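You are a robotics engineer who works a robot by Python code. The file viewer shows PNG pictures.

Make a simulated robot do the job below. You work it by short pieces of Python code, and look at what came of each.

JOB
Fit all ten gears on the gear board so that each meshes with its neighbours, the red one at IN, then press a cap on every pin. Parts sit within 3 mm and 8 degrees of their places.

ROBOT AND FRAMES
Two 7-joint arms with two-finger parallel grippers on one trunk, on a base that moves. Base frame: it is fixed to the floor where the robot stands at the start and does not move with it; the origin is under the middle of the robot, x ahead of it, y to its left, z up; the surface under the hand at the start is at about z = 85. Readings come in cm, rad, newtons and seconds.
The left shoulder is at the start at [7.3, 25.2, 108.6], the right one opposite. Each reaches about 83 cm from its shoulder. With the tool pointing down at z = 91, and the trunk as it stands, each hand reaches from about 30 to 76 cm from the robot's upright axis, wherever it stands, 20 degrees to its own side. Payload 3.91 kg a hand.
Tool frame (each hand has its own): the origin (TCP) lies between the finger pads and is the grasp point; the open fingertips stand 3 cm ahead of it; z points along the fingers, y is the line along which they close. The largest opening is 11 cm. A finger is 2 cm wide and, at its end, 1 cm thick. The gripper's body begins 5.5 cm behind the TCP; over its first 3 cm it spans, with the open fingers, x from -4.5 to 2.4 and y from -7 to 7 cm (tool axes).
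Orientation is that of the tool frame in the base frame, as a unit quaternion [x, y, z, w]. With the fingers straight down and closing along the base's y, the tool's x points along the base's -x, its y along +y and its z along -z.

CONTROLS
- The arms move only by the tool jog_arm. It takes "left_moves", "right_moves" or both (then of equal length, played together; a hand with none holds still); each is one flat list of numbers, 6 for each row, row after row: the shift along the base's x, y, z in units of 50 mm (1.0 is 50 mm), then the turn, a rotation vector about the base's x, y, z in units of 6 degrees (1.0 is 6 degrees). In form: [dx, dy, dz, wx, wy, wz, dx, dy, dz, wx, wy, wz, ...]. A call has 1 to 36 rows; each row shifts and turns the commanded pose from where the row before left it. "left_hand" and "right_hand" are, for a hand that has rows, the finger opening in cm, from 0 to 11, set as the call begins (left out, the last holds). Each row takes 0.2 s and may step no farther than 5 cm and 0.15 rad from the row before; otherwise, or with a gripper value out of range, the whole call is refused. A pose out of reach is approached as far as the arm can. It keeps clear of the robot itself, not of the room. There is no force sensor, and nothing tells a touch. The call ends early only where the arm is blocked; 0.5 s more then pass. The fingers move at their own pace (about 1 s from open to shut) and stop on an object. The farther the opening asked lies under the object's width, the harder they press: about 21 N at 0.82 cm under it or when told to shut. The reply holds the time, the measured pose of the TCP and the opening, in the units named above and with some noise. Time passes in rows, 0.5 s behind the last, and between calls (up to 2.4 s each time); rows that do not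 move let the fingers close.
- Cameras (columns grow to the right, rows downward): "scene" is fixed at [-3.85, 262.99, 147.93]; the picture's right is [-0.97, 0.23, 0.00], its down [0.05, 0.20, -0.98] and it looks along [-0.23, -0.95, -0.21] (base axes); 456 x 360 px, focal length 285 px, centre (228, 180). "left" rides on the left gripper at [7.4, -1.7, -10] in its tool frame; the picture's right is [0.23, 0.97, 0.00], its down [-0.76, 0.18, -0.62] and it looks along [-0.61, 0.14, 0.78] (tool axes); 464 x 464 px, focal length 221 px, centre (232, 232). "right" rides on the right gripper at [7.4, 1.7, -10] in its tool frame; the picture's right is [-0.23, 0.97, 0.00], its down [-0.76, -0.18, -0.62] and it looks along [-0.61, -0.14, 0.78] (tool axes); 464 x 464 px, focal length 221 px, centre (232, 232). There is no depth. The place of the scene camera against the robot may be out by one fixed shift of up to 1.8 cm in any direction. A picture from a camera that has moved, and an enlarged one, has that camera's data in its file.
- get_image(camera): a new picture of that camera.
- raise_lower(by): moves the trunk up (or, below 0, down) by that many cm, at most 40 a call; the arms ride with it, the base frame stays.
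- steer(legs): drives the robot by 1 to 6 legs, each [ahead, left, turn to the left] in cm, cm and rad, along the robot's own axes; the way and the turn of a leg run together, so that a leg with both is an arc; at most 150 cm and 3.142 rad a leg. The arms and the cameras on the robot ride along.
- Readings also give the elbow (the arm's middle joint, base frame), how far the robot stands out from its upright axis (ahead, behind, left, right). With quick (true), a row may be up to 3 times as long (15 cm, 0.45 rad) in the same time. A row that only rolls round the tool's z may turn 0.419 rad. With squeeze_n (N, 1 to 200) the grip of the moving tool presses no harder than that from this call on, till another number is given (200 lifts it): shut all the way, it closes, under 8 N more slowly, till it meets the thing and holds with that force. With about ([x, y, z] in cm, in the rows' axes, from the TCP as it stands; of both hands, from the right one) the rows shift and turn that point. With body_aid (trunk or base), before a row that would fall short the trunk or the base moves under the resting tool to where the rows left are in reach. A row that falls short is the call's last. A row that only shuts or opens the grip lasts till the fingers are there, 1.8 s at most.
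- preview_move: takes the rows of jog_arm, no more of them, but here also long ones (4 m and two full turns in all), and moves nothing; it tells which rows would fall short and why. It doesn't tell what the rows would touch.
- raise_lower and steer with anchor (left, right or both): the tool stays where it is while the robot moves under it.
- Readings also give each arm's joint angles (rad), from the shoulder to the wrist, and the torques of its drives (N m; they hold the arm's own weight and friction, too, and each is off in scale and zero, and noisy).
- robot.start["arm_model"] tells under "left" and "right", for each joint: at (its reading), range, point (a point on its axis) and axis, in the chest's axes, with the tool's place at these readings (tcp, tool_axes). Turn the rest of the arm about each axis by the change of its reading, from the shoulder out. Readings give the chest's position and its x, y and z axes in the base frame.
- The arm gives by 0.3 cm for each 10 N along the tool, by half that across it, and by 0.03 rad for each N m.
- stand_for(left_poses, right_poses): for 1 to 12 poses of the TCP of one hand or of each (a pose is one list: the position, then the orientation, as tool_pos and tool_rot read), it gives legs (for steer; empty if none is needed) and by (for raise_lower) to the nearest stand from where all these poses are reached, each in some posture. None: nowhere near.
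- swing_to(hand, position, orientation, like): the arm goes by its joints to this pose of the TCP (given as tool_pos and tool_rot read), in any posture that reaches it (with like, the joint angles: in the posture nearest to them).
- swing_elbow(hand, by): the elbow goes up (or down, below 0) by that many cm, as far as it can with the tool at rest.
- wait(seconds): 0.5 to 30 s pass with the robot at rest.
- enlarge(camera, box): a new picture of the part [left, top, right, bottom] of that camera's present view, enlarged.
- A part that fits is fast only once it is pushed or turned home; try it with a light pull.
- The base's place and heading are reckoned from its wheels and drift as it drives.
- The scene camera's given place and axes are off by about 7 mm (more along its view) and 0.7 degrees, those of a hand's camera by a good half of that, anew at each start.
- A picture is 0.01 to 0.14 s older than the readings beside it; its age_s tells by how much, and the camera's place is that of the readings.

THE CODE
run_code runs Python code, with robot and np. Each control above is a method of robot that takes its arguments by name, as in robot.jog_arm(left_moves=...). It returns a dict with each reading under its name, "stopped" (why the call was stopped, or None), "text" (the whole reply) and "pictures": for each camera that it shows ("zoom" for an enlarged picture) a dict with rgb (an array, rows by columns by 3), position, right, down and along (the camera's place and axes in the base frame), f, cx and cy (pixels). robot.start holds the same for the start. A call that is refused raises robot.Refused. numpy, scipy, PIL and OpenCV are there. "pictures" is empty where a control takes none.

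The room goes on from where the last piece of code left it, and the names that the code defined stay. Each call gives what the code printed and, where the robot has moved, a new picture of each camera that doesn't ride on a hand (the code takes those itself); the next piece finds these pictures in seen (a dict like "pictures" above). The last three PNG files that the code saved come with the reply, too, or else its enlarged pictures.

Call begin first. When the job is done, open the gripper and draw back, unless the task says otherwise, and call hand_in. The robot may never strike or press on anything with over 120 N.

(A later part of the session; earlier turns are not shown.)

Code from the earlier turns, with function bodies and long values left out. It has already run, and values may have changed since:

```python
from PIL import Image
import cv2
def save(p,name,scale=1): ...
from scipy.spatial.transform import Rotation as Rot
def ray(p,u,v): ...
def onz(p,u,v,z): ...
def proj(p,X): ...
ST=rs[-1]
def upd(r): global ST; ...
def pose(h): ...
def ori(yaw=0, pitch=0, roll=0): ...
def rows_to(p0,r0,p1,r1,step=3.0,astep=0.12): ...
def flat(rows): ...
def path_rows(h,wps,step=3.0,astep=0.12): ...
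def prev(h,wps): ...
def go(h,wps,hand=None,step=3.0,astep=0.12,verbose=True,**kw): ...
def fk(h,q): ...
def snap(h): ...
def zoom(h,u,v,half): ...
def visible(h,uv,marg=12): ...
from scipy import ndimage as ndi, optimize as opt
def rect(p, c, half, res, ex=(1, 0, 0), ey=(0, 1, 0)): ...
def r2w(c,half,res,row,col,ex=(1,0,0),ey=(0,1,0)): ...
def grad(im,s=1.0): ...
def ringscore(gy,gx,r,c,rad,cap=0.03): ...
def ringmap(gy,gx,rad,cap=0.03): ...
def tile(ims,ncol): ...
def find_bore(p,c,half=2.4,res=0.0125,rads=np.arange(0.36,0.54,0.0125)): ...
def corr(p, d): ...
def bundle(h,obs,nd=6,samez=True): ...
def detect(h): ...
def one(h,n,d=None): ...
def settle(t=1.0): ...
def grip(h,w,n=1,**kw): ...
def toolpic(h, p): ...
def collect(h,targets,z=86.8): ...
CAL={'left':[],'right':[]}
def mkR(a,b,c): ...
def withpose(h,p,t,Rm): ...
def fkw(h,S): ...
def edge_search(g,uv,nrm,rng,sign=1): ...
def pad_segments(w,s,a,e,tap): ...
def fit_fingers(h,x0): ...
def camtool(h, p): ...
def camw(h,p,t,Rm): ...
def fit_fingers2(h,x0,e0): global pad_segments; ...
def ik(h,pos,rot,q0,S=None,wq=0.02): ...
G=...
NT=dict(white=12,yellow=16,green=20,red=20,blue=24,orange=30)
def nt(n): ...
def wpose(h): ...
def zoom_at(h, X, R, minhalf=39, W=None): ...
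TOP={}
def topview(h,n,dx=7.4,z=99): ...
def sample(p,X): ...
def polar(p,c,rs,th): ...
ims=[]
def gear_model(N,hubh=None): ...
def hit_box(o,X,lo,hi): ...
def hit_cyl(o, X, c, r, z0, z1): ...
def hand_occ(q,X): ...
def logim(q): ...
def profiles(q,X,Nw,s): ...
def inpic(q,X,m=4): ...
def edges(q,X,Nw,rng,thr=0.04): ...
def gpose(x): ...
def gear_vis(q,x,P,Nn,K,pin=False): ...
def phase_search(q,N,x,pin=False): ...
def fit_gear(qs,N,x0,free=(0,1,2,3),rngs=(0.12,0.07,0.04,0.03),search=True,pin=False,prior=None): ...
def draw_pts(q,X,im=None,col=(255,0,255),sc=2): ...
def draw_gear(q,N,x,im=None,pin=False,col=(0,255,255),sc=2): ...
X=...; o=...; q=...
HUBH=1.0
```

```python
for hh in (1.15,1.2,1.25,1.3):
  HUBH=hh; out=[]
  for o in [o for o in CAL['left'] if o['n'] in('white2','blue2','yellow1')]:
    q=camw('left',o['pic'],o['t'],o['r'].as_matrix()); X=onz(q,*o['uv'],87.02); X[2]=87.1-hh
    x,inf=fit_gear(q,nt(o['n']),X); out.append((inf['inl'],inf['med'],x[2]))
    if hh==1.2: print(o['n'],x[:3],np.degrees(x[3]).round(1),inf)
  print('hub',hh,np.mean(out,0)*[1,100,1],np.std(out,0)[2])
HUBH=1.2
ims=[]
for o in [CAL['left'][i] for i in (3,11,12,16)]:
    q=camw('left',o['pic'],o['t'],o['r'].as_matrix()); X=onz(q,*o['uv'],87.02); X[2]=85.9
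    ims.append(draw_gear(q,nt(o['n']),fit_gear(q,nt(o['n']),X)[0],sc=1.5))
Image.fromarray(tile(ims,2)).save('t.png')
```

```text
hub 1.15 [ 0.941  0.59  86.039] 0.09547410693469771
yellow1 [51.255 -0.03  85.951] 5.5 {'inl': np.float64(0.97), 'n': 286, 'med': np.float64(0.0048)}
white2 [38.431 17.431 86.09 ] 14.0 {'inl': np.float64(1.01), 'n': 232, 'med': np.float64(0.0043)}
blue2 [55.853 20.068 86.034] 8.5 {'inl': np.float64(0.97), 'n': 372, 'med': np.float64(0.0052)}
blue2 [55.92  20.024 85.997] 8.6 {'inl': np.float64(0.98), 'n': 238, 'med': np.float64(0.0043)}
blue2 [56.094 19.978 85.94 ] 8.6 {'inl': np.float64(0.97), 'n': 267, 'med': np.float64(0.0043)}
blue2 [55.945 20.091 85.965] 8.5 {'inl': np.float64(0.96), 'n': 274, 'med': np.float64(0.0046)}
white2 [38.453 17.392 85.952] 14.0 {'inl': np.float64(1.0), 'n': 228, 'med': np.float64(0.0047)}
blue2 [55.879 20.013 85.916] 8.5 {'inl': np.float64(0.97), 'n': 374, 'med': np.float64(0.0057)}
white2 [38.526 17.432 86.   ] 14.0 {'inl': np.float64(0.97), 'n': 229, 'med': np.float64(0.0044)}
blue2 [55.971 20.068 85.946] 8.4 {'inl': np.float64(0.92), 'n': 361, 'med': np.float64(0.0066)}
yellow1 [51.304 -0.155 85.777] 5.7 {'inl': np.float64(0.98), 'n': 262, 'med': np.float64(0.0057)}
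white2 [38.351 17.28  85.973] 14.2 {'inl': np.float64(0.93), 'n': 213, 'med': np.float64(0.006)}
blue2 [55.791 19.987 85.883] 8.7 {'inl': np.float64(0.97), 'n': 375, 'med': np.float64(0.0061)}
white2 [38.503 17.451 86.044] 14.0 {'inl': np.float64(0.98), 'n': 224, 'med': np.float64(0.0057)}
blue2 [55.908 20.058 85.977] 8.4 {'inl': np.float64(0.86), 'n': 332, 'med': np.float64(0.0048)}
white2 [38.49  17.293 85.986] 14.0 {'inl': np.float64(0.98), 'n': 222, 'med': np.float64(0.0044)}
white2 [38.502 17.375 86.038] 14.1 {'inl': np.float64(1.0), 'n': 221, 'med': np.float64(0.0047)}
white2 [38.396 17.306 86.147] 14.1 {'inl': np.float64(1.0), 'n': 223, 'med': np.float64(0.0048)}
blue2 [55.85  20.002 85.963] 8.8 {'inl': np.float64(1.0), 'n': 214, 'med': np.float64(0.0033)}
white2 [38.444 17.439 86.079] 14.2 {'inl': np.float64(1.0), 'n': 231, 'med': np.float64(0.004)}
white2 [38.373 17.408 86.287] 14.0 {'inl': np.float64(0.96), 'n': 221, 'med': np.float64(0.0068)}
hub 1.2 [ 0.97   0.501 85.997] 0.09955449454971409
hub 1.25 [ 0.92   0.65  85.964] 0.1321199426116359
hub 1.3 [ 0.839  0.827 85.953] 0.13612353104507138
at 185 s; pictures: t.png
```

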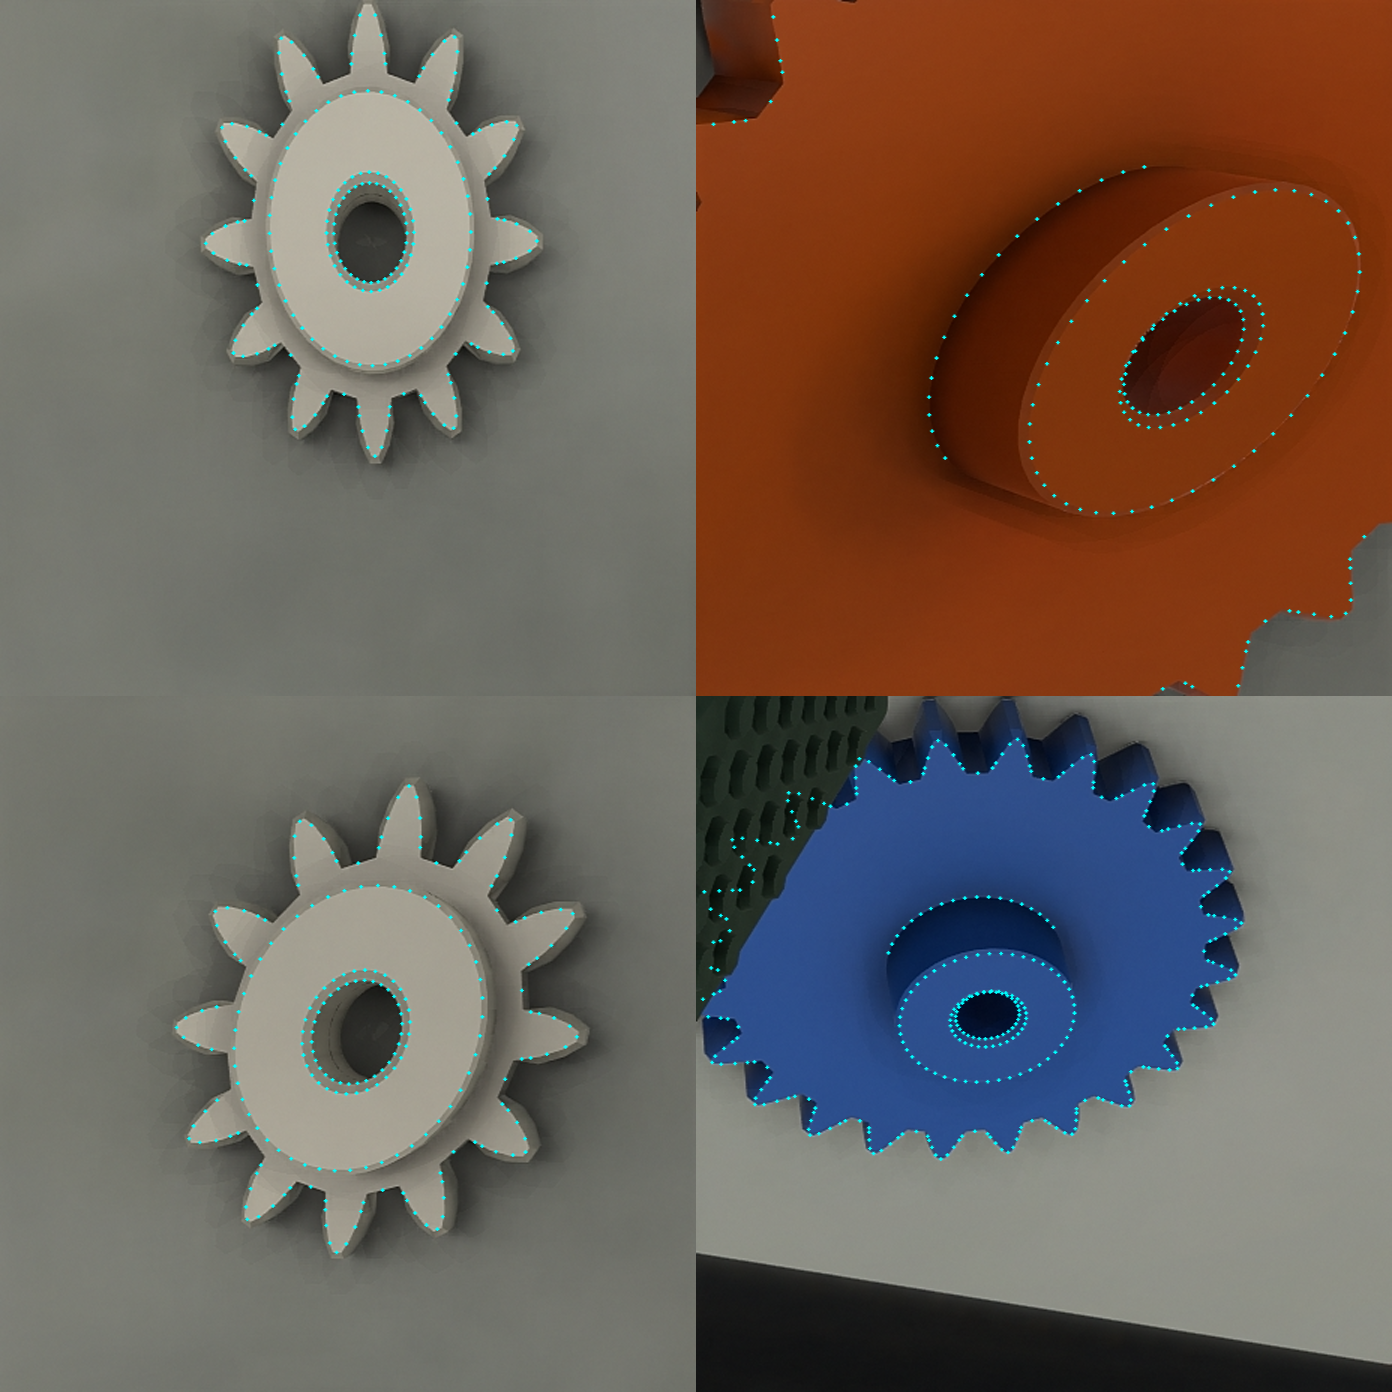

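```python
for n in G: G[n][2]=86.0
def wrap(h,p):
    W=wpose(h); q=camw(h,p,*W); q['W']=W; q['w']=ST[h+'_grip_width']; q.pop('_l',None); return q
def look(h,X,R,**k): return wrap(h,zoom_at(h,X,R,**k))
def lookfull(h): return wrap(h,snap(h))
def coarse(q,N,X,half=1.6):
    # bore first, for a start
    Xb,rad,sc,im,x=find_bore(q,np.array(X[:3])+[0,0,1.12],half=half,rads=np.arange(0.40,0.445,0.0125))
    return Xb-[0,0,1.12],sc
LAST={}
def see_gear(h,n,X=None,bore=True,half=1.6,free=(0,1,2,3),pin=False,phase=None,occ=()):
    N=nt(n); X=np.array(G[n] if X is None else X,float); q=look(h,X[:3],N*0.15+0.7+(0.6 if bore else 0)); q['occ']=list(occ)
    x0=np.zeros(6); x0[:len(X)]=X; sc=None
    if bore: x0[:3],sc=coarse(q,N,X,half)
    if phase is not None: x0[3]=phase
    x,inf=fit_gear(q,N,x0,free=free,pin=pin,search=phase is None); inf['bore']=sc
    LAST.update(q=q,N=N,x=x,pin=pin); return x,inf
def showlast(name='t.png'): Image.fromarray(draw_gear(LAST['q'],LAST['N'],LAST['x'],pin=LAST['pin'])).save(name)
def intool(h,X): t,Rm=wpose(h); return Rm.T@(np.array(X[:3])-t)
def nudge(h,d=(0,0,0),w=(0,0,0),n=1,hand=None,wait=0.7,**kw):
    row=list(np.array(d,float)/5/n)+list(np.array(w,float)/6/n); a={h+'_moves':flat([row]*n)}
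    if hand is not None: a[h+'_hand']=hand
    r=upd(robot.jog_arm(**a,**kw))
    if r['stopped']: print('STOPPED',r['stopped'])
    if wait: settle(wait)
    return r
def level_err(h,yaw):
    return np.degrees((ori(yaw)*pose(h)[1].inv()).as_rotvec())
def approach(h,n,yaw,zs=97):
    X=G[n]; p,_=pose(h); wps=[]
    if p[2]<zs-0.5: wps.append(((p[0],p[1],zs),None))
    wps+=[((X[0],X[1],zs),ori(yaw)),((X[0],X[1],92.5),ori(yaw))]
    t=prev(h,wps+[((X[0],X[1],89.2),None)])
    if 'every row' not in t: print(t); return False
    go(h,wps,hand=4.6,verbose=False); settle(0.8)
    x,inf=see_gear(h,n); print('hover',x[:3],inf,intool(h,x))
    if inf['inl']<0.6: return False
    G[n]=x[:3].copy()
    go(h,[((x[0],x[1],x[2]+3.7),ori(yaw))],step=1.5,verbose=False); settle(0.8)
    for it in range(3):
        x,inf=see_gear(h,n,half=0.8); e=x[:3]+[0,0,3.2]-wpose(h)[0]; print('low',x[:3],inf,'err',e)
        if inf['inl']<0.6: return False
        G[n]=x[:3].copy()
        if np.abs(e[:2]).max()<0.07 and abs(e[2])<0.07: break
        if it<2: nudge(h,e)
    return True
print(approach('right','white1',0)); showlast()
```

```text
hover [ 34.669 -23.901  85.806] {'inl': np.float64(0.81), 'n': 204, 'med': np.float64(0.0045), 'bore': np.float64(0.75735329806468)} [0.037 0.212 6.604]
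low [ 34.743 -23.837  85.894] {'inl': np.float64(0.85), 'n': 204, 'med': np.float64(0.0051), 'bore': np.float64(0.6478337657929683)} err [-0.017 -0.097 -0.506]
low [ 34.757 -23.879  85.794] {'inl': np.float64(0.85), 'n': 210, 'med': np.float64(0.0044), 'bore': np.float64(0.6612407562193231)} err [0.007 0.011 0.044]
True
at 192 s; pictures: scene, t.png
```

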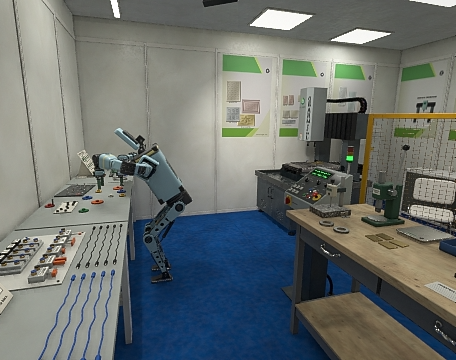

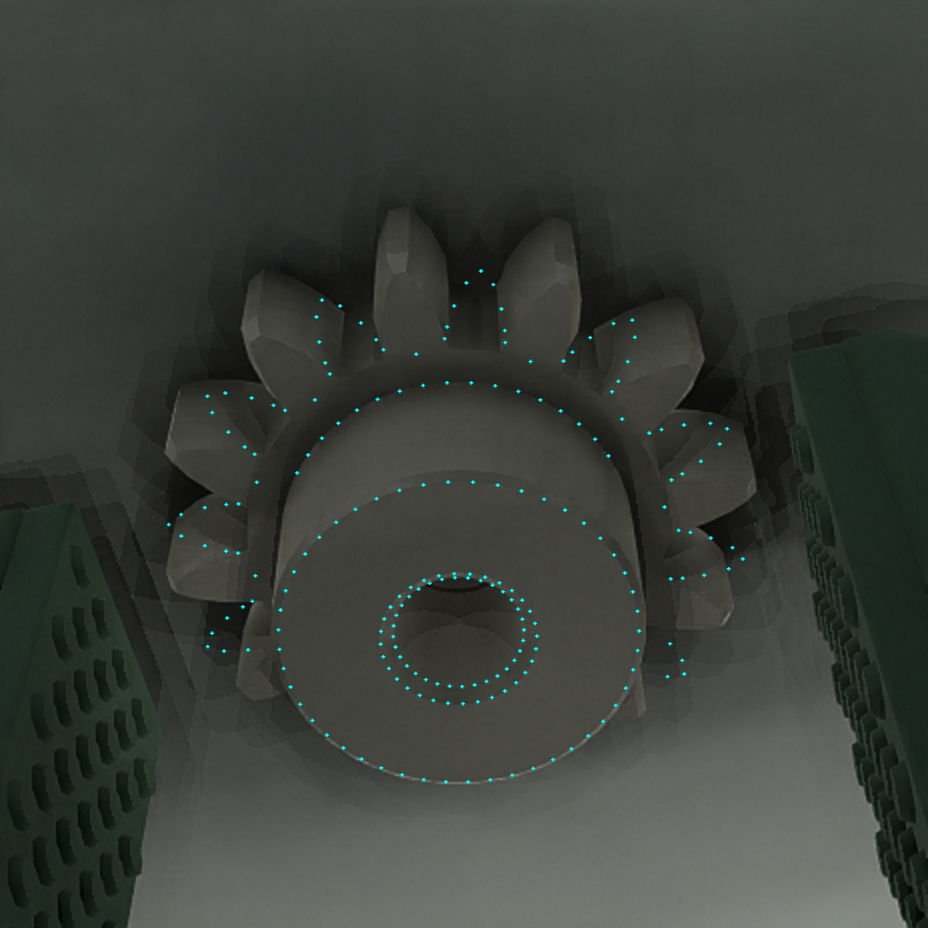

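```python
def inside(N,x,y,ph,grow):
    rp=N*0.15; vr={12:0.205,16:0.24,20:0.262,24:0.28,28:0.30}[N]; vm={12:0.175,16:0.185,20:0.19,24:0.19,28:0.193}[N]
    r=np.hypot(x,y); a=(np.arctan2(y,x)-ph+np.pi/N)%(2*np.pi/N)-np.pi/N; u=r*np.cos(a)-rp; v=np.abs(r*np.sin(a))
    hw=np.interp(u,[-0.385,-0.15,0,0.17,0.22],[vr-grow*0.6,vm,0.125,0.045,0.02])+grow
    return (r<rp-0.375)|((v<hw)&(u<0.17+grow))
def phase_search(q,N,x,pin=False,sect=None):
    rp=N*0.15; th=np.linspace(0,2*np.pi,N*30,endpoint=False); rs=np.arange(rp-0.5,rp+0.75,0.06)
    y=x.copy(); y[3]=0; Rm=gpose(y)
    P=rs[:,None,None]*np.stack([np.cos(th),np.sin(th),0*th],-1)[None]; X=x[:3]+P@Rm.T; o=Rm.T@(q['position']-x[:3])
    Xf=X.reshape(-1,3); Pf=P.reshape(-1,3)
    vis=(inpic(q,Xf)&~hand_occ(q,Xf)&~hit_cyl(o,Pf,(0,0),1.3,0.02,HUBH+0.05)).reshape(P.shape[:2])
    if sect is not None: vis&=sect(X)
    I=np.nan_to_num(sample(q,X)); f=np.log(I.mean(-1)+12) if N==12 else np.log(I.max(-1)+12)-np.log(I.min(-1)+12)+0.5*np.log(I.max(-1)+12)
    def hp(a):
        w=vis.astype(float); return np.where(vis,a-ndi.uniform_filter1d(a*w,30,axis=1,mode='wrap')/(ndi.uniform_filter1d(w,30,axis=1,mode='wrap')+1e-6),0)
    fh=np.tanh(hp(f)/0.25); phs=np.linspace(0,2*np.pi/N,30,endpoint=False); b=[]
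    for ph in phs:
        M=np.zeros(vis.shape,bool)
        for z,g in ((0,0),(-0.15,0.055),(-0.35,0.055),(-0.6,0.055),(-0.85,0.055),(-1,0)):
            Q=o+(P-o)*((z-o[2])/(-o[2])); M|=inside(N,Q[...,0],Q[...,1],ph,g)
        mh=hp(M.astype(float)); b.append((mh*fh).sum()/np.sqrt((mh**2).sum()*(fh**2).sum()+1e-9))
    b=np.array(b); bs=ndi.gaussian_filter1d(b,1,mode='wrap'); i=bs.argmax(); a,c=bs[i-1],bs[(i+1)%30]
    LAST['phcorr']=round(bs[i],2); ph=phs[i]+0.5*(a-c)/(a-2*bs[i]+c-1e-12)*phs[1]; LAST['ph0']=ph
    return ph,b
x,inf=see_gear('right','white1',half=0.8); print(x[:3],np.degrees(x[3]),np.degrees(LAST['ph0']),LAST['phcorr'],inf)
def close(h,**kw):
    grip(h,0,**kw); settle(0.6); return ST[h+'_grip_width']
print(close('right'))
x,inf=see_gear('right','white1',half=0.8); print(x[:3],np.degrees(x[3]),np.degrees(LAST['ph0']),LAST['phcorr'],inf,intool('right',x))
nudge('right',(0,0,3),n=3)
x,inf=see_gear('right','white1',X=x[:3]+[0,0,3],half=0.8,free=range(6)); print(x[:3],np.degrees(x[3:]),np.degrees(LAST['ph0']),LAST['phcorr'],inf,intool('right',x),ST['right_grip_width']); showlast()
```

```text
[ 34.717 -23.87   85.863] 28.035596547948774 28.063524224919025 0.52 {'inl': np.float64(0.92), 'n': 206, 'med': np.float64(0.0063), 'bore': np.float64(0.6406413843116875)}
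2.3
[ 34.74  -23.896  85.826] 27.864415763643095 28.036143668464526 0.53 {'inl': np.float64(0.95), 'n': 153, 'med': np.float64(0.0045), 'bore': np.float64(0.6172517060320727)} [ 0.014 -0.006  3.134]
[ 34.66  -23.819  88.97 ] [27.71  -0.091  0.079] 28.2741524824971 0.59 {'inl': np.float64(0.98), 'n': 154, 'med': np.float64(0.0032), 'bore': np.float64(0.9710107634802475)} [ 0.024 -0.01   3.12 ] 2.3
at 195 s; pictures: scene, t.png
```

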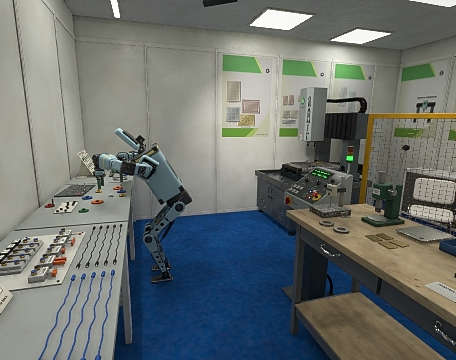

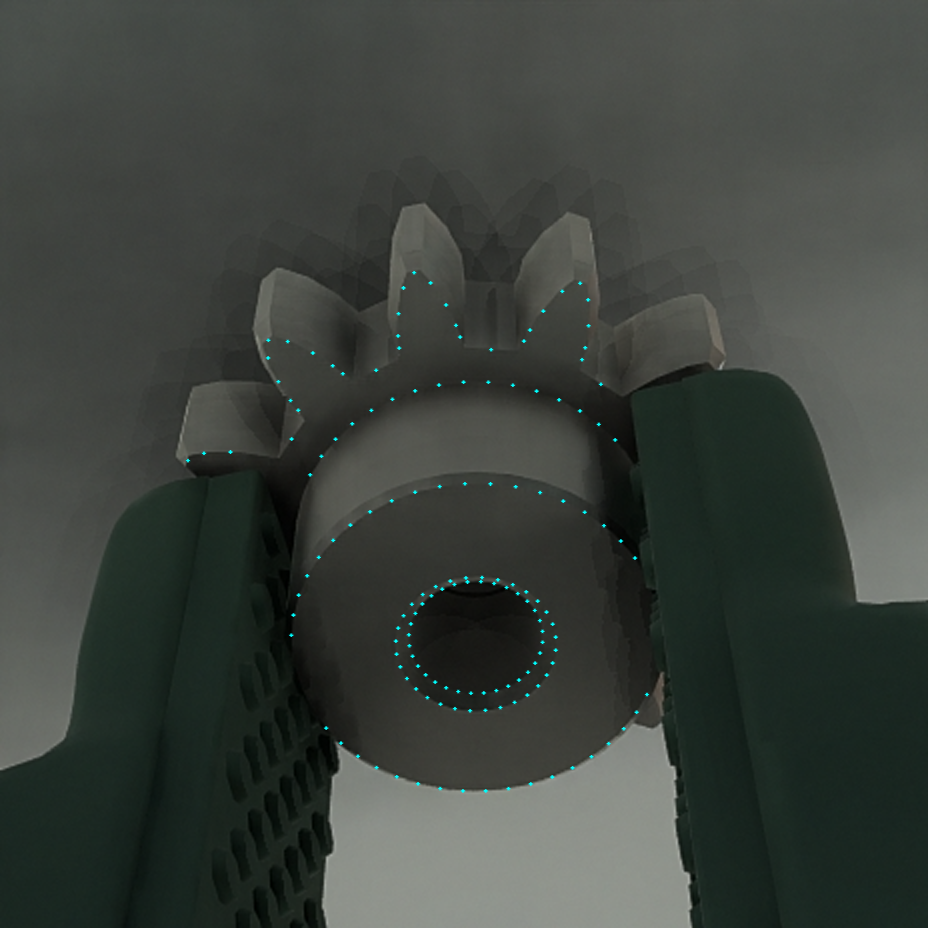

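```python
def pick(h,n,yaw,lift=4.0):
    if not approach(h,n,yaw): showlast(); raise Exception('approach failed')
    w=close(h); zg=pose(h)[0][2]
    if not 2.1<w<2.45: raise Exception('grip %s'%w)
    nudge(h,(0,0,lift),n=3)
    t,Rm=wpose(h); x,inf=see_gear(h,n,X=t+Rm@[0,0,3.2],half=0.8,free=range(6))
    HELD[h]=dict(n=n,p=intool(h,x),R=Rm.T@gpose(x),zg=zg)
    print('held',n,HELD[h]['p'],'tilt',np.degrees(x[4:]),inf,LAST['phcorr'],'w',ST[h+'_grip_width'],'zg',zg)
HELD={'right':dict(n='white1',zg=88.96)}
def put(h,xy,yaw,zs=94):
    H=HELD[h]; p,_=pose(h)
    wps=[((p[0],p[1],max(zs,p[2])),None),((*xy,zs),ori(yaw)),((*xy,H['zg']+0.7),ori(yaw))]
    t=prev(h,wps)
    if 'every row' not in t: raise Exception(t)
    go(h,wps,verbose=False); settle(0.7)
    nudge(h,(0,0,H['zg']-pose(h)[0][2]),n=3)
    grip(h,4.6); settle(0.5); nudge(h,(0,0,3.3),n=3)
    G[H['n']]=np.array([*xy,86.0]); x,inf=see_gear(h,H['n']); G[H['n']]=x[:3].copy(); print('put',H['n'],x[:3],inf); HELD.pop(h)
put('right',(52,-26.5),0)
pick('right','orange1',0); showlast('t1.png')
put('right',(52,-17.5),0)
showlast('t2.png')
```

```text
put white1 [ 52.007 -26.632  86.141] {'inl': np.float64(0.91), 'n': 208, 'med': np.float64(0.0047), 'bore': np.float64(0.9849818228511296)}
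hover [ 36.61  -10.899  85.869] {'inl': np.float64(0.91), 'n': 359, 'med': np.float64(0.0046), 'bore': np.float64(0.9214429998546301)} [-0.083  0.081  6.431]
low [ 36.612 -10.819  85.94 ] {'inl': np.float64(0.92), 'n': 338, 'med': np.float64(0.0054), 'bore': np.float64(0.9221474551250793)} err [ 0.032 -0.029 -0.42 ]
low [ 36.6   -10.86   85.965] {'inl': np.float64(0.92), 'n': 335, 'med': np.float64(0.0046), 'bore': np.float64(0.8787053126176526)} err [ 0.03  -0.03  -0.025]
held orange1 [-0.016  0.004  3.227] tilt [0.101 0.061] {'inl': np.float64(0.96), 'n': 315, 'med': np.float64(0.0041), 'bore': np.float64(0.951685674542972)} 0.66 w 2.31 zg 89.18
put orange1 [ 51.851 -17.428  86.005] {'inl': np.float64(0.92), 'n': 358, 'med': np.float64(0.0045), 'bore': np.float64(0.9676556265123775)}
at 219 s; pictures: scene, t1.png, t2.png
```

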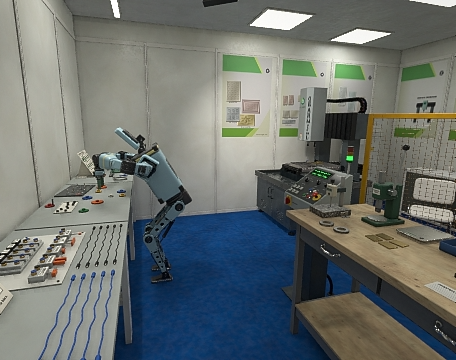

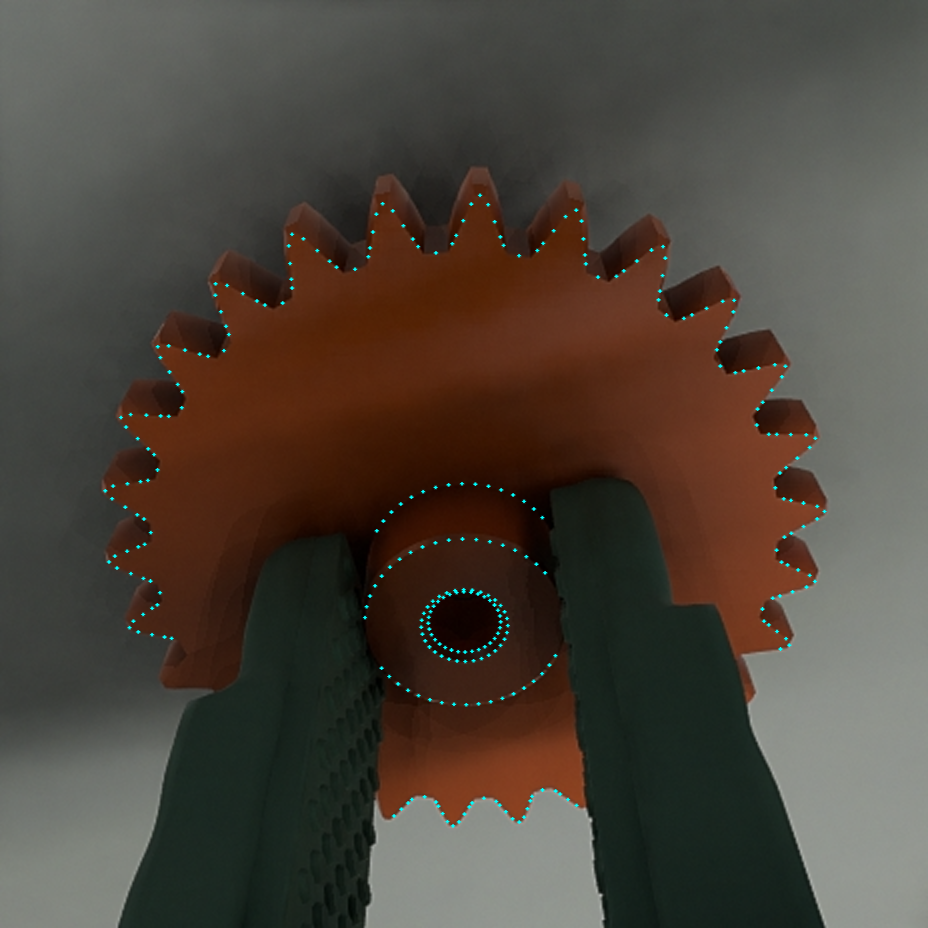

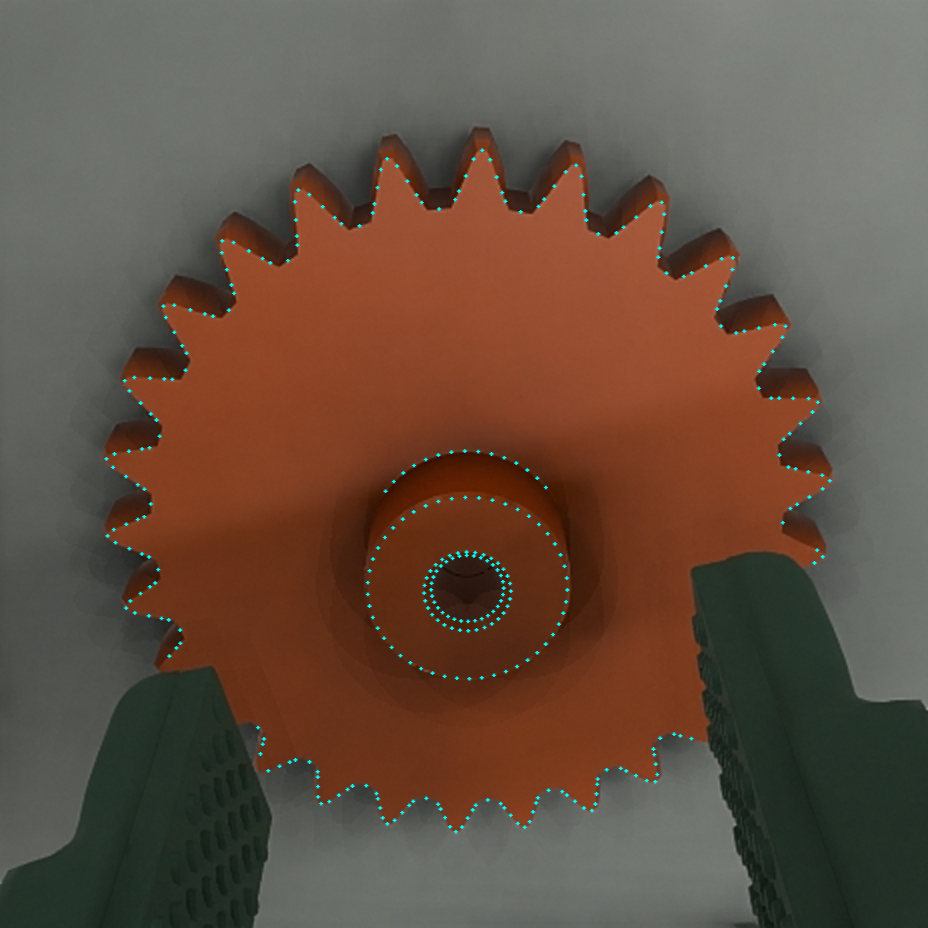

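```python
pick('right','blue1',0)
put('right',(53,-8),0); showlast('t1.png')
go('right',[((50,-10,104),ori()),((38,-32,106),ori())])
pick('left','white2',20)
put('left',(54,30),20); showlast('t2.png')
pick('left','yellow2',20)
put('left',(52,43),30); showlast('t3.png')
```

```text
hover [31.838  3.004 86.032] {'inl': np.float64(0.94), 'n': 345, 'med': np.float64(0.0045), 'bore': np.float64(0.7754103479616461)} [ 0.002 -0.033  6.548]
low [31.857  3.09  85.895] {'inl': np.float64(0.94), 'n': 300, 'med': np.float64(0.0046), 'bore': np.float64(0.673402944025236)} err [ 0.027  0.04  -0.485]
low [31.894  2.984 86.043] {'inl': np.float64(0.93), 'n': 299, 'med': np.float64(0.0049), 'bore': np.float64(0.7416230477654854)} err [-0.076  0.054  0.023]
low [31.803  3.014 86.086] {'inl': np.float64(0.96), 'n': 297, 'med': np.float64(0.0044), 'bore': np.float64(0.7287541632739829)} err [-0.007 -0.066 -0.074]
held blue1 [ 0.01  -0.001  3.272] tilt [0.094 0.083] {'inl': np.float64(0.97), 'n': 280, 'med': np.float64(0.0041), 'bore': np.float64(0.9951433379284479)} 0.57 w 2.29 zg 89.36
put blue1 [52.956 -7.83  85.981] {'inl': np.float64(0.92), 'n': 342, 'med': np.float64(0.0039), 'bore': np.float64(0.8930191450382703)}
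right at [ 38.07 -31.88 106.08] err [0.07 0.12 0.08] rot err [0.115 0.    0.115] grip 4.6
hover [36.951 18.708 86.2  ] {'inl': np.float64(0.32), 'n': 78, 'med': np.float64(0.0107), 'bore': np.float64(0.17616084292193843)} [0.862 1.714 6.28 ]
Traceback (most recent call last):
  File "code27", line 5, in <module>
    pick('left','white2',20)
    ~~~~^^^^^^^^^^^^^^^^^^^^
  File "code26", line 3, in pick
    if not approach(h,n,yaw): showlast(); raise Exception('approach failed')
                                          ^^^^^^^^^^^^^^^^^^^^^^^^^^^^^^^^^^
Exception: approach failed
at 244 s; pictures: scene, t1.png, t.png
```

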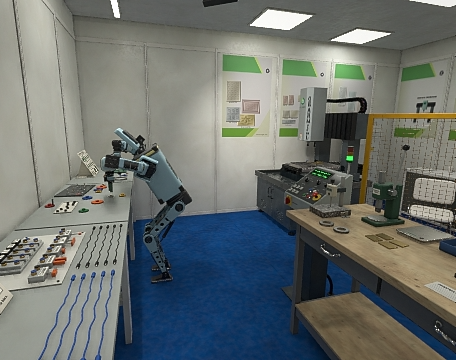

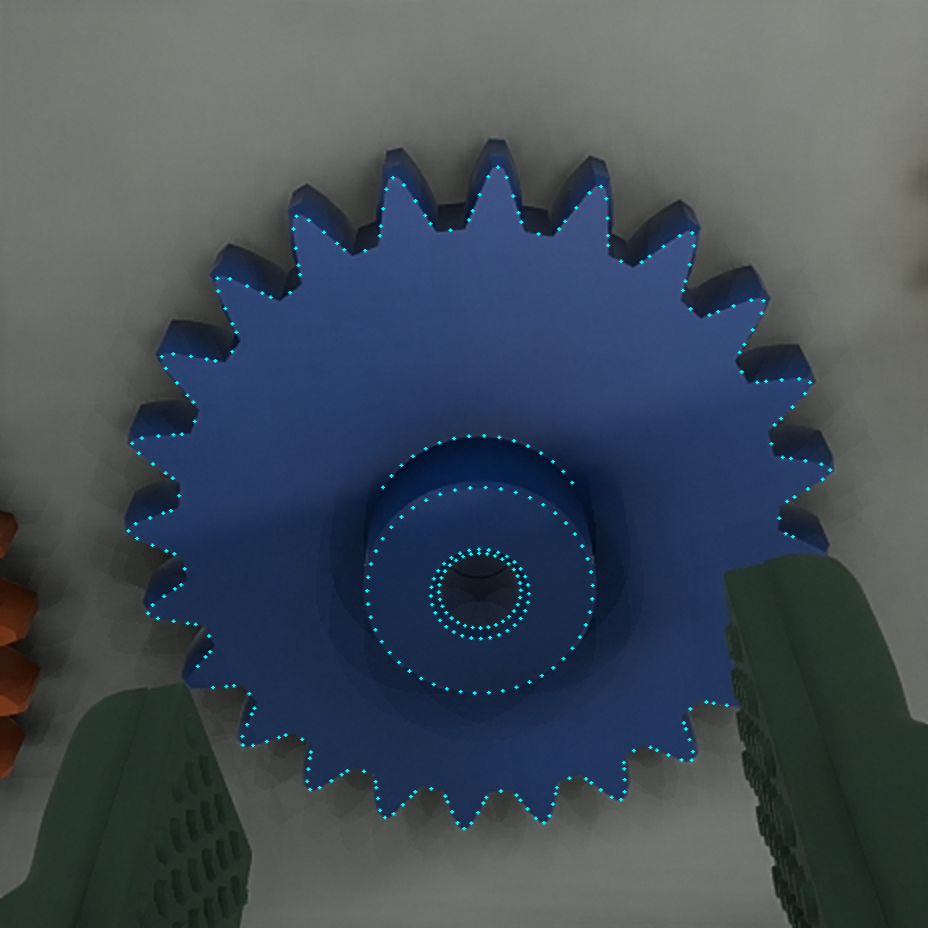

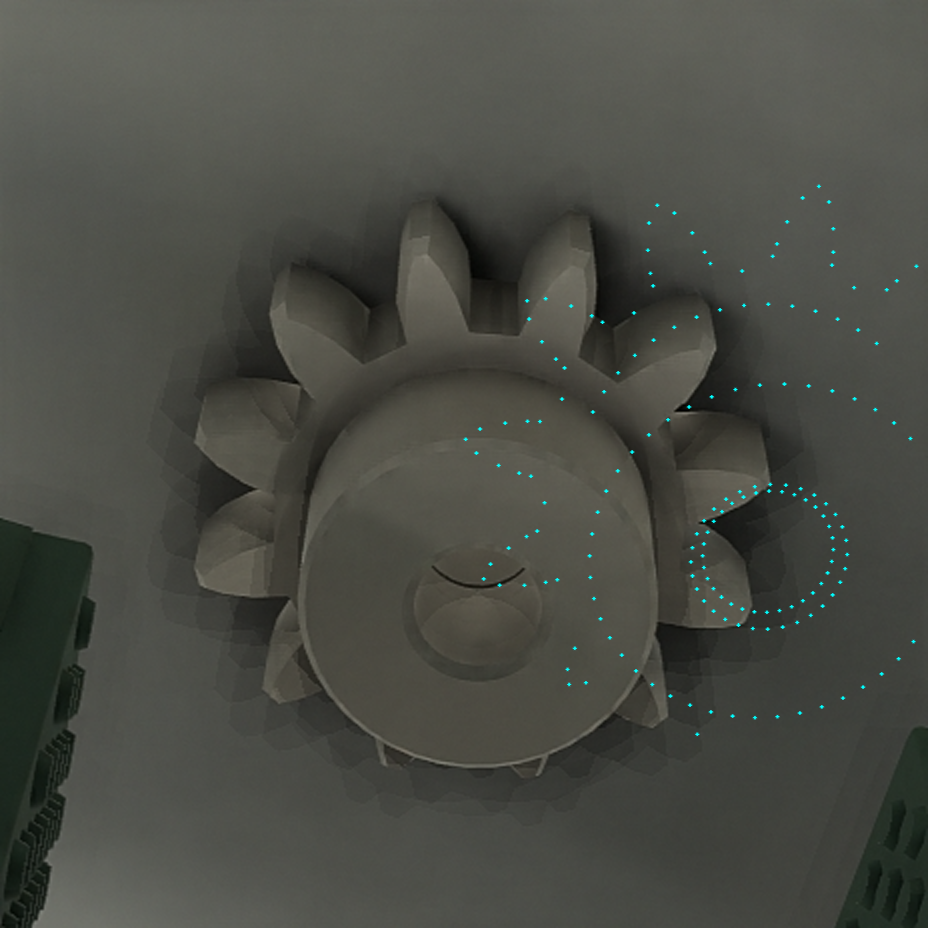

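```python
def ringmap2(gy,gx,rad,cap=0.006):
    mag2=gy**2+gx**2+1e-12; w=np.tanh(mag2/cap**2)/mag2
    c2=(gx**2-gy**2)*w; s2=2*gx*gy*w
    k=int(rad+4); yy,xx=np.mgrid[-k:k+1,-k:k+1]; rr=np.hypot(yy,xx)+1e-9; a=np.arctan2(yy,xx)
    ring=np.exp(-(rr-rad)**2/2/1.2**2); ring/=ring.sum()
    return cv2.filter2D(c2,-1,ring*np.cos(2*a),borderType=cv2.BORDER_CONSTANT)+cv2.filter2D(s2,-1,ring*np.sin(2*a),borderType=cv2.BORDER_CONSTANT)
def coarse(q,N,X,half=1.6,pin=False):
    res=0.02; c=np.array(X[:3])+[0,0,HUBH]; H=half+1.4; im=rect(q,c,H,res); gy,gx=grad(im,1.2)
    M=ringmap2(gy,gx,1.16/res)*1.5+ringmap2(gy,gx,0.49/res)*(0.3 if pin else 1)
    k=int(1.4/res); M[:k]=-9;M[-k:]=-9;M[:,:k]=-9;M[:,-k:]=-9
    i=np.unravel_index(M.argmax(),M.shape); return r2w(c,H,res,*i)-[0,0,HUBH],round(M[i],2)
pick('left','white2',20)
put('left',(54,30),20); showlast('t2.png')
pick('left','yellow2',20)
put('left',(52,43),30); showlast('t3.png')
```

```text
hover [38.381 17.423 86.002] {'inl': np.float64(0.9), 'n': 214, 'med': np.float64(0.006), 'bore': np.float64(1.5)} [-0.027  0.018  6.488]
low [38.372 17.394 85.993] {'inl': np.float64(0.92), 'n': 210, 'med': np.float64(0.005), 'bore': np.float64(1.53)} err [ 0.012 -0.006 -0.527]
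low [38.35  17.352 86.011] {'inl': np.float64(0.95), 'n': 211, 'med': np.float64(0.0046), 'bore': np.float64(1.59)} err [ 0.03   0.082 -0.029]
low [38.314 17.43  85.995] {'inl': np.float64(0.97), 'n': 211, 'med': np.float64(0.0041), 'bore': np.float64(1.59)} err [ 0.004 -0.02  -0.025]
held white2 [-0.046 -0.001  3.314] tilt [0.262 0.469] {'inl': np.float64(0.97), 'n': 156, 'med': np.float64(0.0038), 'bore': np.float64(1.65)} 0.56 w 2.28 zg 89.22
put white2 [53.911 30.19  86.048] {'inl': np.float64(0.94), 'n': 214, 'med': np.float64(0.005), 'bore': np.float64(2.02)}
left hand would fall short: row 3, 4, 5 (row 3: joint 4 at its end (1 is at the shoulder); short by 1.1 cm and 0.0 rad; the last pose is in reach with the trunk moved by 10.0 cm; with body_aid the robot looks for a place from which the rows are in reach)
Traceback (most recent call last):
  File "code28", line 15, in <module>
    pick('left','yellow2',20)
    ~~~~^^^^^^^^^^^^^^^^^^^^^
  File "code26", line 3, in pick
    if not approach(h,n,yaw): showlast(); raise Exception('approach failed')
                                          ^^^^^^^^^^^^^^^^^^^^^^^^^^^^^^^^^^
Exception: approach failed
at 261 s; pictures: scene, t2.png, t.png
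```

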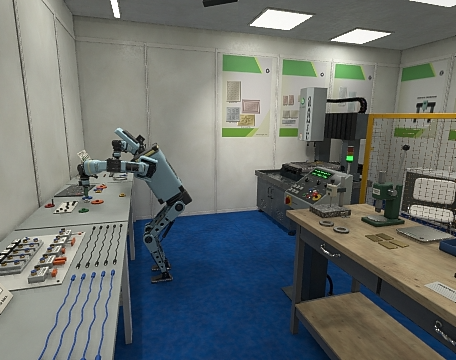

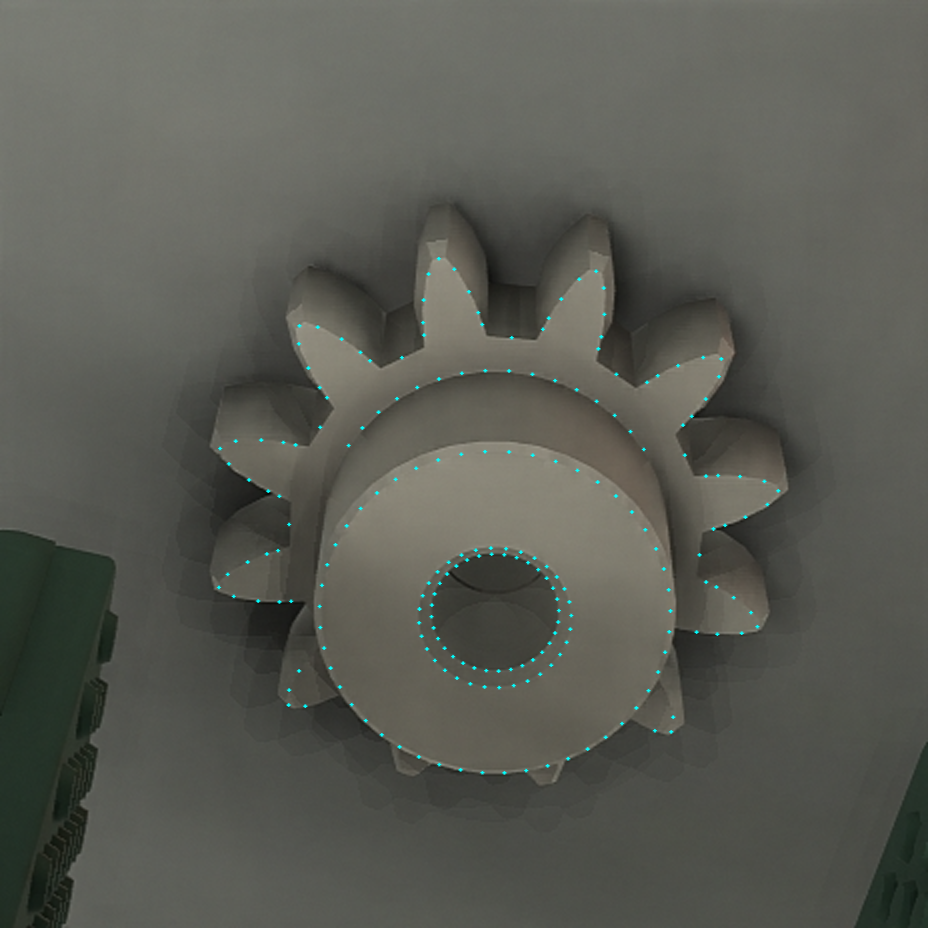

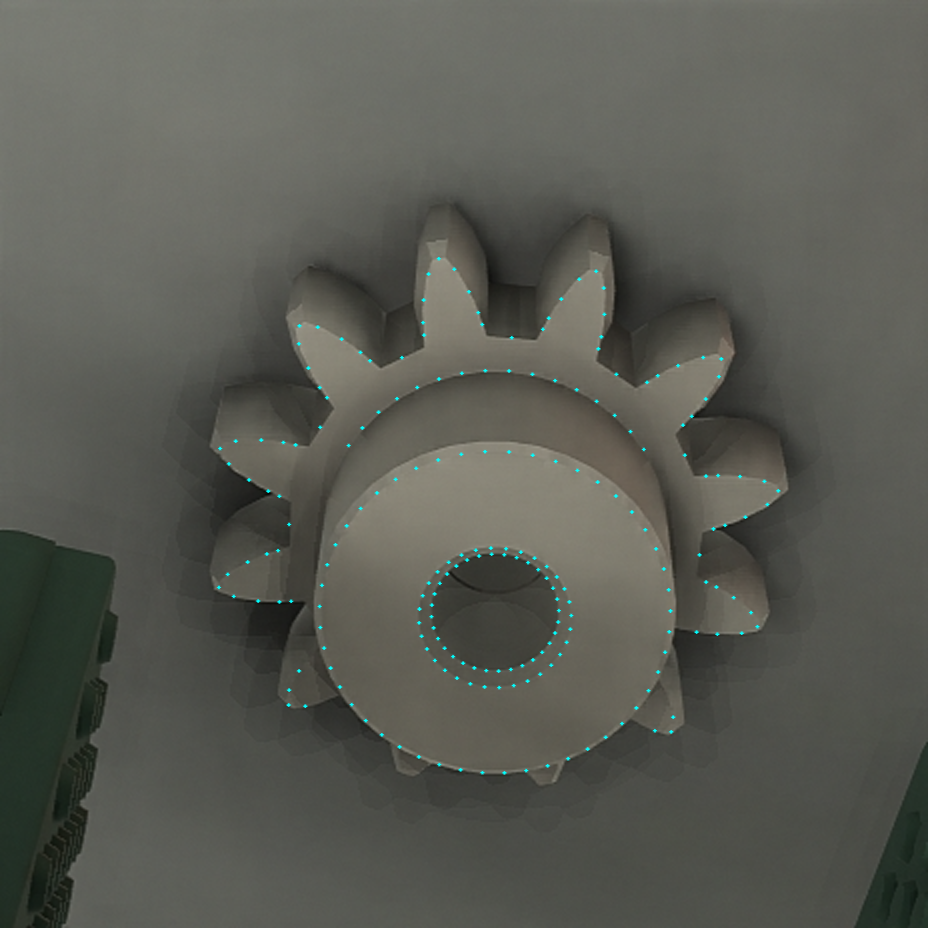

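```python
go('left',[((48,30,98),ori(20))])
r=upd(robot.raise_lower(by=10)); settle(); print(ST['text'])
print(prev('left',[((29.5,17.3,97),ori(20)),((29.5,17.3,89),ori(20))]))
```

```text
left at [48.21 29.89 97.9 ] err [ 0.21 -0.11 -0.1 ] rot err [ 0.153 -0.206  0.036] grip 4.57
time: 264.7
left_tool_pos: [48.2, 29.9, 107.91]
left_tool_rot: [-0.174, 0.985, 0.001, 0.002]
left_grip_width: 4.57
left_joint angles: [-0.396, 2.379, 0.679, 1.812, -1.066, 1.223, -2.093]
left_joint torques: [19.96, 5.71, 8.95, -5.27, -0.03, -0.08, -0.07]
left_elbow: [23.87, 46.89, 136.25]
right_tool_pos: [38.05, -32.01, 116.01]
right_tool_rot: [0.0, 1.0, 0.001, 0.003]
right_grip_width: 4.6
right_joint angles: [1.965, 1.126, -1.077, 2.087, -1.283, 2.007, -2.11]
right_joint torques: [13.48, -0.1, 5.15, -2.02, 0.18, 0.27, -0.01]
right_elbow: [21.29, -54.29, 121.01]
trunk travel left (down, up): [-45.0, 6.4]
robot x, y, heading: [-0.13, -0.4, 0.001]
stands out: [53.3, 28.0, 55.0, 61.6]
chest position: [2.9, -0.07, 119.87]
chest axes: [[0.9352, 0.0, -0.3541], [0.0, 1.0, 0.0], [0.3541, 0.0, 0.9352]]
every row is in reach
at 265 s; pictures: scene
```

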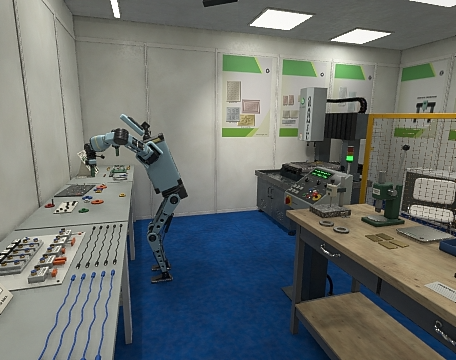

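```python
pick('left','yellow2',20)
put('left',(52,43),30); showlast('t3.png')
go('left',[((50,38,115),ori(30))])
r=upd(robot.raise_lower(by=-10)); settle(); print(ST['text'])
```

```text
hover [29.523 17.253 85.976] {'inl': np.float64(0.97), 'n': 290, 'med': np.float64(0.0043), 'bore': np.float64(1.72)} [-0.067  0.011  6.594]
low [29.51  17.281 85.915] {'inl': np.float64(0.96), 'n': 276, 'med': np.float64(0.0048), 'bore': np.float64(1.46)} err [ 0.04  -0.079 -0.545]
low [29.579 17.27  86.102] {'inl': np.float64(0.98), 'n': 267, 'med': np.float64(0.0044), 'bore': np.float64(1.67)} err [-0.031  0.04   0.022]
held yellow2 [ 0.035 -0.006  3.164] tilt [0.209 0.026] {'inl': np.float64(0.99), 'n': 198, 'med': np.float64(0.0039), 'bore': np.float64(1.47)} 0.63 w 2.26 zg 89.28
put yellow2 [51.918 42.96  85.931] {'inl': np.float64(0.95), 'n': 291, 'med': np.float64(0.0044), 'bore': np.float64(2.13)}
left at [ 49.95  38.01 114.9 ] err [-0.05  0.01 -0.1 ] rot err [ 0.14  -0.081  0.158] grip 4.57
time: 287.9
left_tool_pos: [50.21, 38.02, 105.1]
left_tool_rot: [-0.26, 0.965, 0.002, 0.0]
left_grip_width: 4.57
left_joint angles: [-0.037, 2.265, 0.621, 1.679, -1.012, 1.45, -2.142]
left_joint torques: [17.14, 8.49, 9.24, -5.7, -0.06, -0.09, -0.05]
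left_elbow: [21.69, 49.65, 126.38]
right_tool_pos: [38.01, -31.94, 106.15]
right_tool_rot: [0.001, 1.0, 0.0, 0.0]
right_grip_width: 4.6
right_joint angles: [2.176, 1.166, -1.075, 2.159, -1.213, 2.011, -2.058]
right_joint torques: [11.51, -0.4, 4.92, -2.18, 0.17, 0.23, -0.07]
right_elbow: [22.7, -54.68, 110.78]
trunk travel left (down, up): [-35.0, 16.4]
robot x, y, heading: [-0.13, -0.4, 0.001]
stands out: [55.1, 30.6, 57.6, 62.2]
chest position: [5.62, 0.08, 109.48]
chest axes: [[0.8591, 0.0, -0.5118], [0.0, 1.0, 0.0], [0.5118, 0.0, 0.8591]]
at 288 s; pictures: scene, t3.png
```

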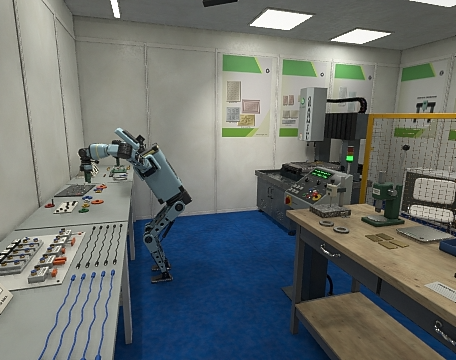

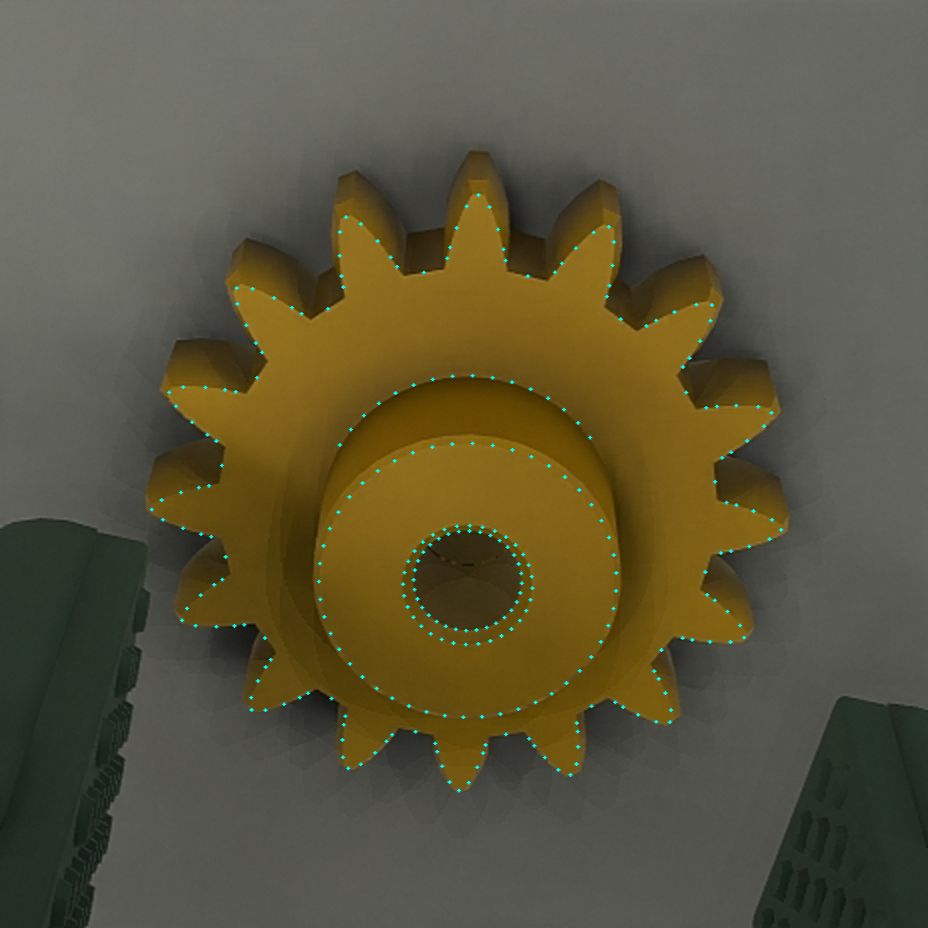

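```python
tgt=(50,36,108); q,e,m,el=ik('left',tgt,ori(45),np.array([2.3,1.1,-1.8,1.8,-1.4,1.4,-1.6])); print(q,e,m,el)
r=upd(robot.swing_to(hand='left',position=list(map(float,tgt)),orientation=list(ori(45).as_quat()),like=list(q))); print(r['text'])
r=upd(robot.steer(legs=[[8.6,-10.6,0],[0,0,-0.38]])); settle(); print(r['stopped'],ST['text'])
Z=robot.enlarge(camera='scene',box=[60,110,230,300]); save(Z['pictures']['zoom'],'z2.png',2)
```

```text
[ 2.696  1.004 -1.816  1.657 -1.238  1.798 -1.704] 0.001383219565076478 0.2091465109097188 [ 24.672  51.78  119.123]
time: 294.3
left_tool_pos: [50.14, 35.97, 107.96]
left_tool_rot: [-0.382, 0.924, 0.0, -0.001]
left_grip_width: 4.57
left_joint angles: [2.615, 1.016, -1.733, 1.662, -1.272, 1.822, -1.695]
left_joint torques: [19.07, -4.97, 10.68, -2.89, 0.02, -0.03, -0.05]
left_elbow: [25.1, 51.61, 118.62]
right_tool_pos: [38.12, -31.88, 105.99]
right_tool_rot: [0.001, 1.0, 0.0, 0.0]
right_grip_width: 4.6
right_joint angles: [2.122, 1.164, -1.042, 2.168, -1.234, 2.011, -2.058]
right_joint torques: [12.55, -0.39, 4.89, -2.3, 0.25, 0.28, -0.04]
right_elbow: [22.7, -54.68, 110.78]
trunk travel left (down, up): [-35.0, 16.4]
robot x, y, heading: [-0.13, -0.4, 0.001]
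stands out: [55.7, 30.5, 59.0, 62.2]
chest position: [5.54, 0.06, 110.13]
chest axes: [[0.8628, 0.0, -0.5056], [0.0, 1.0, -0.0001], [0.5056, 0.0001, 0.8628]]
None time: 298.3
left_tool_pos: [68.59, 3.88, 107.97]
left_tool_rot: [-0.198, 0.98, 0.0, -0.001]
left_grip_width: 4.57
left_joint angles: [2.615, 1.016, -1.733, 1.662, -1.272, 1.822, -1.695]
left_joint torques: [18.5, -5.11, 10.25, -2.86, -0.04, -0.11, -0.07]
left_elbow: [51.17, 28.09, 118.89]
right_tool_pos: [31.82, -54.59, 105.98]
right_tool_rot: [0.193, 0.981, -0.001, 0.0]
right_grip_width: 4.6
right_joint angles: [2.122, 1.164, -1.042, 2.166, -1.234, 2.012, -2.058]
right_joint torques: [11.71, -0.02, 4.85, -2.48, 0.16, 0.24, -0.04]
right_elbow: [9.28, -69.65, 111.02]
trunk travel left (down, up): [-35.6, 15.9]
robot x, y, heading: [8.71, -10.47, -0.389]
stands out: [55.7, 30.5, 59.0, 62.2]
chest position: [13.76, -12.68, 110.27]
chest axes: [[0.7991, -0.3254, -0.5054], [0.3772, 0.9261, 0.0], [0.4681, -0.1906, 0.8629]]
at 298 s; pictures: scene, z2.png
```

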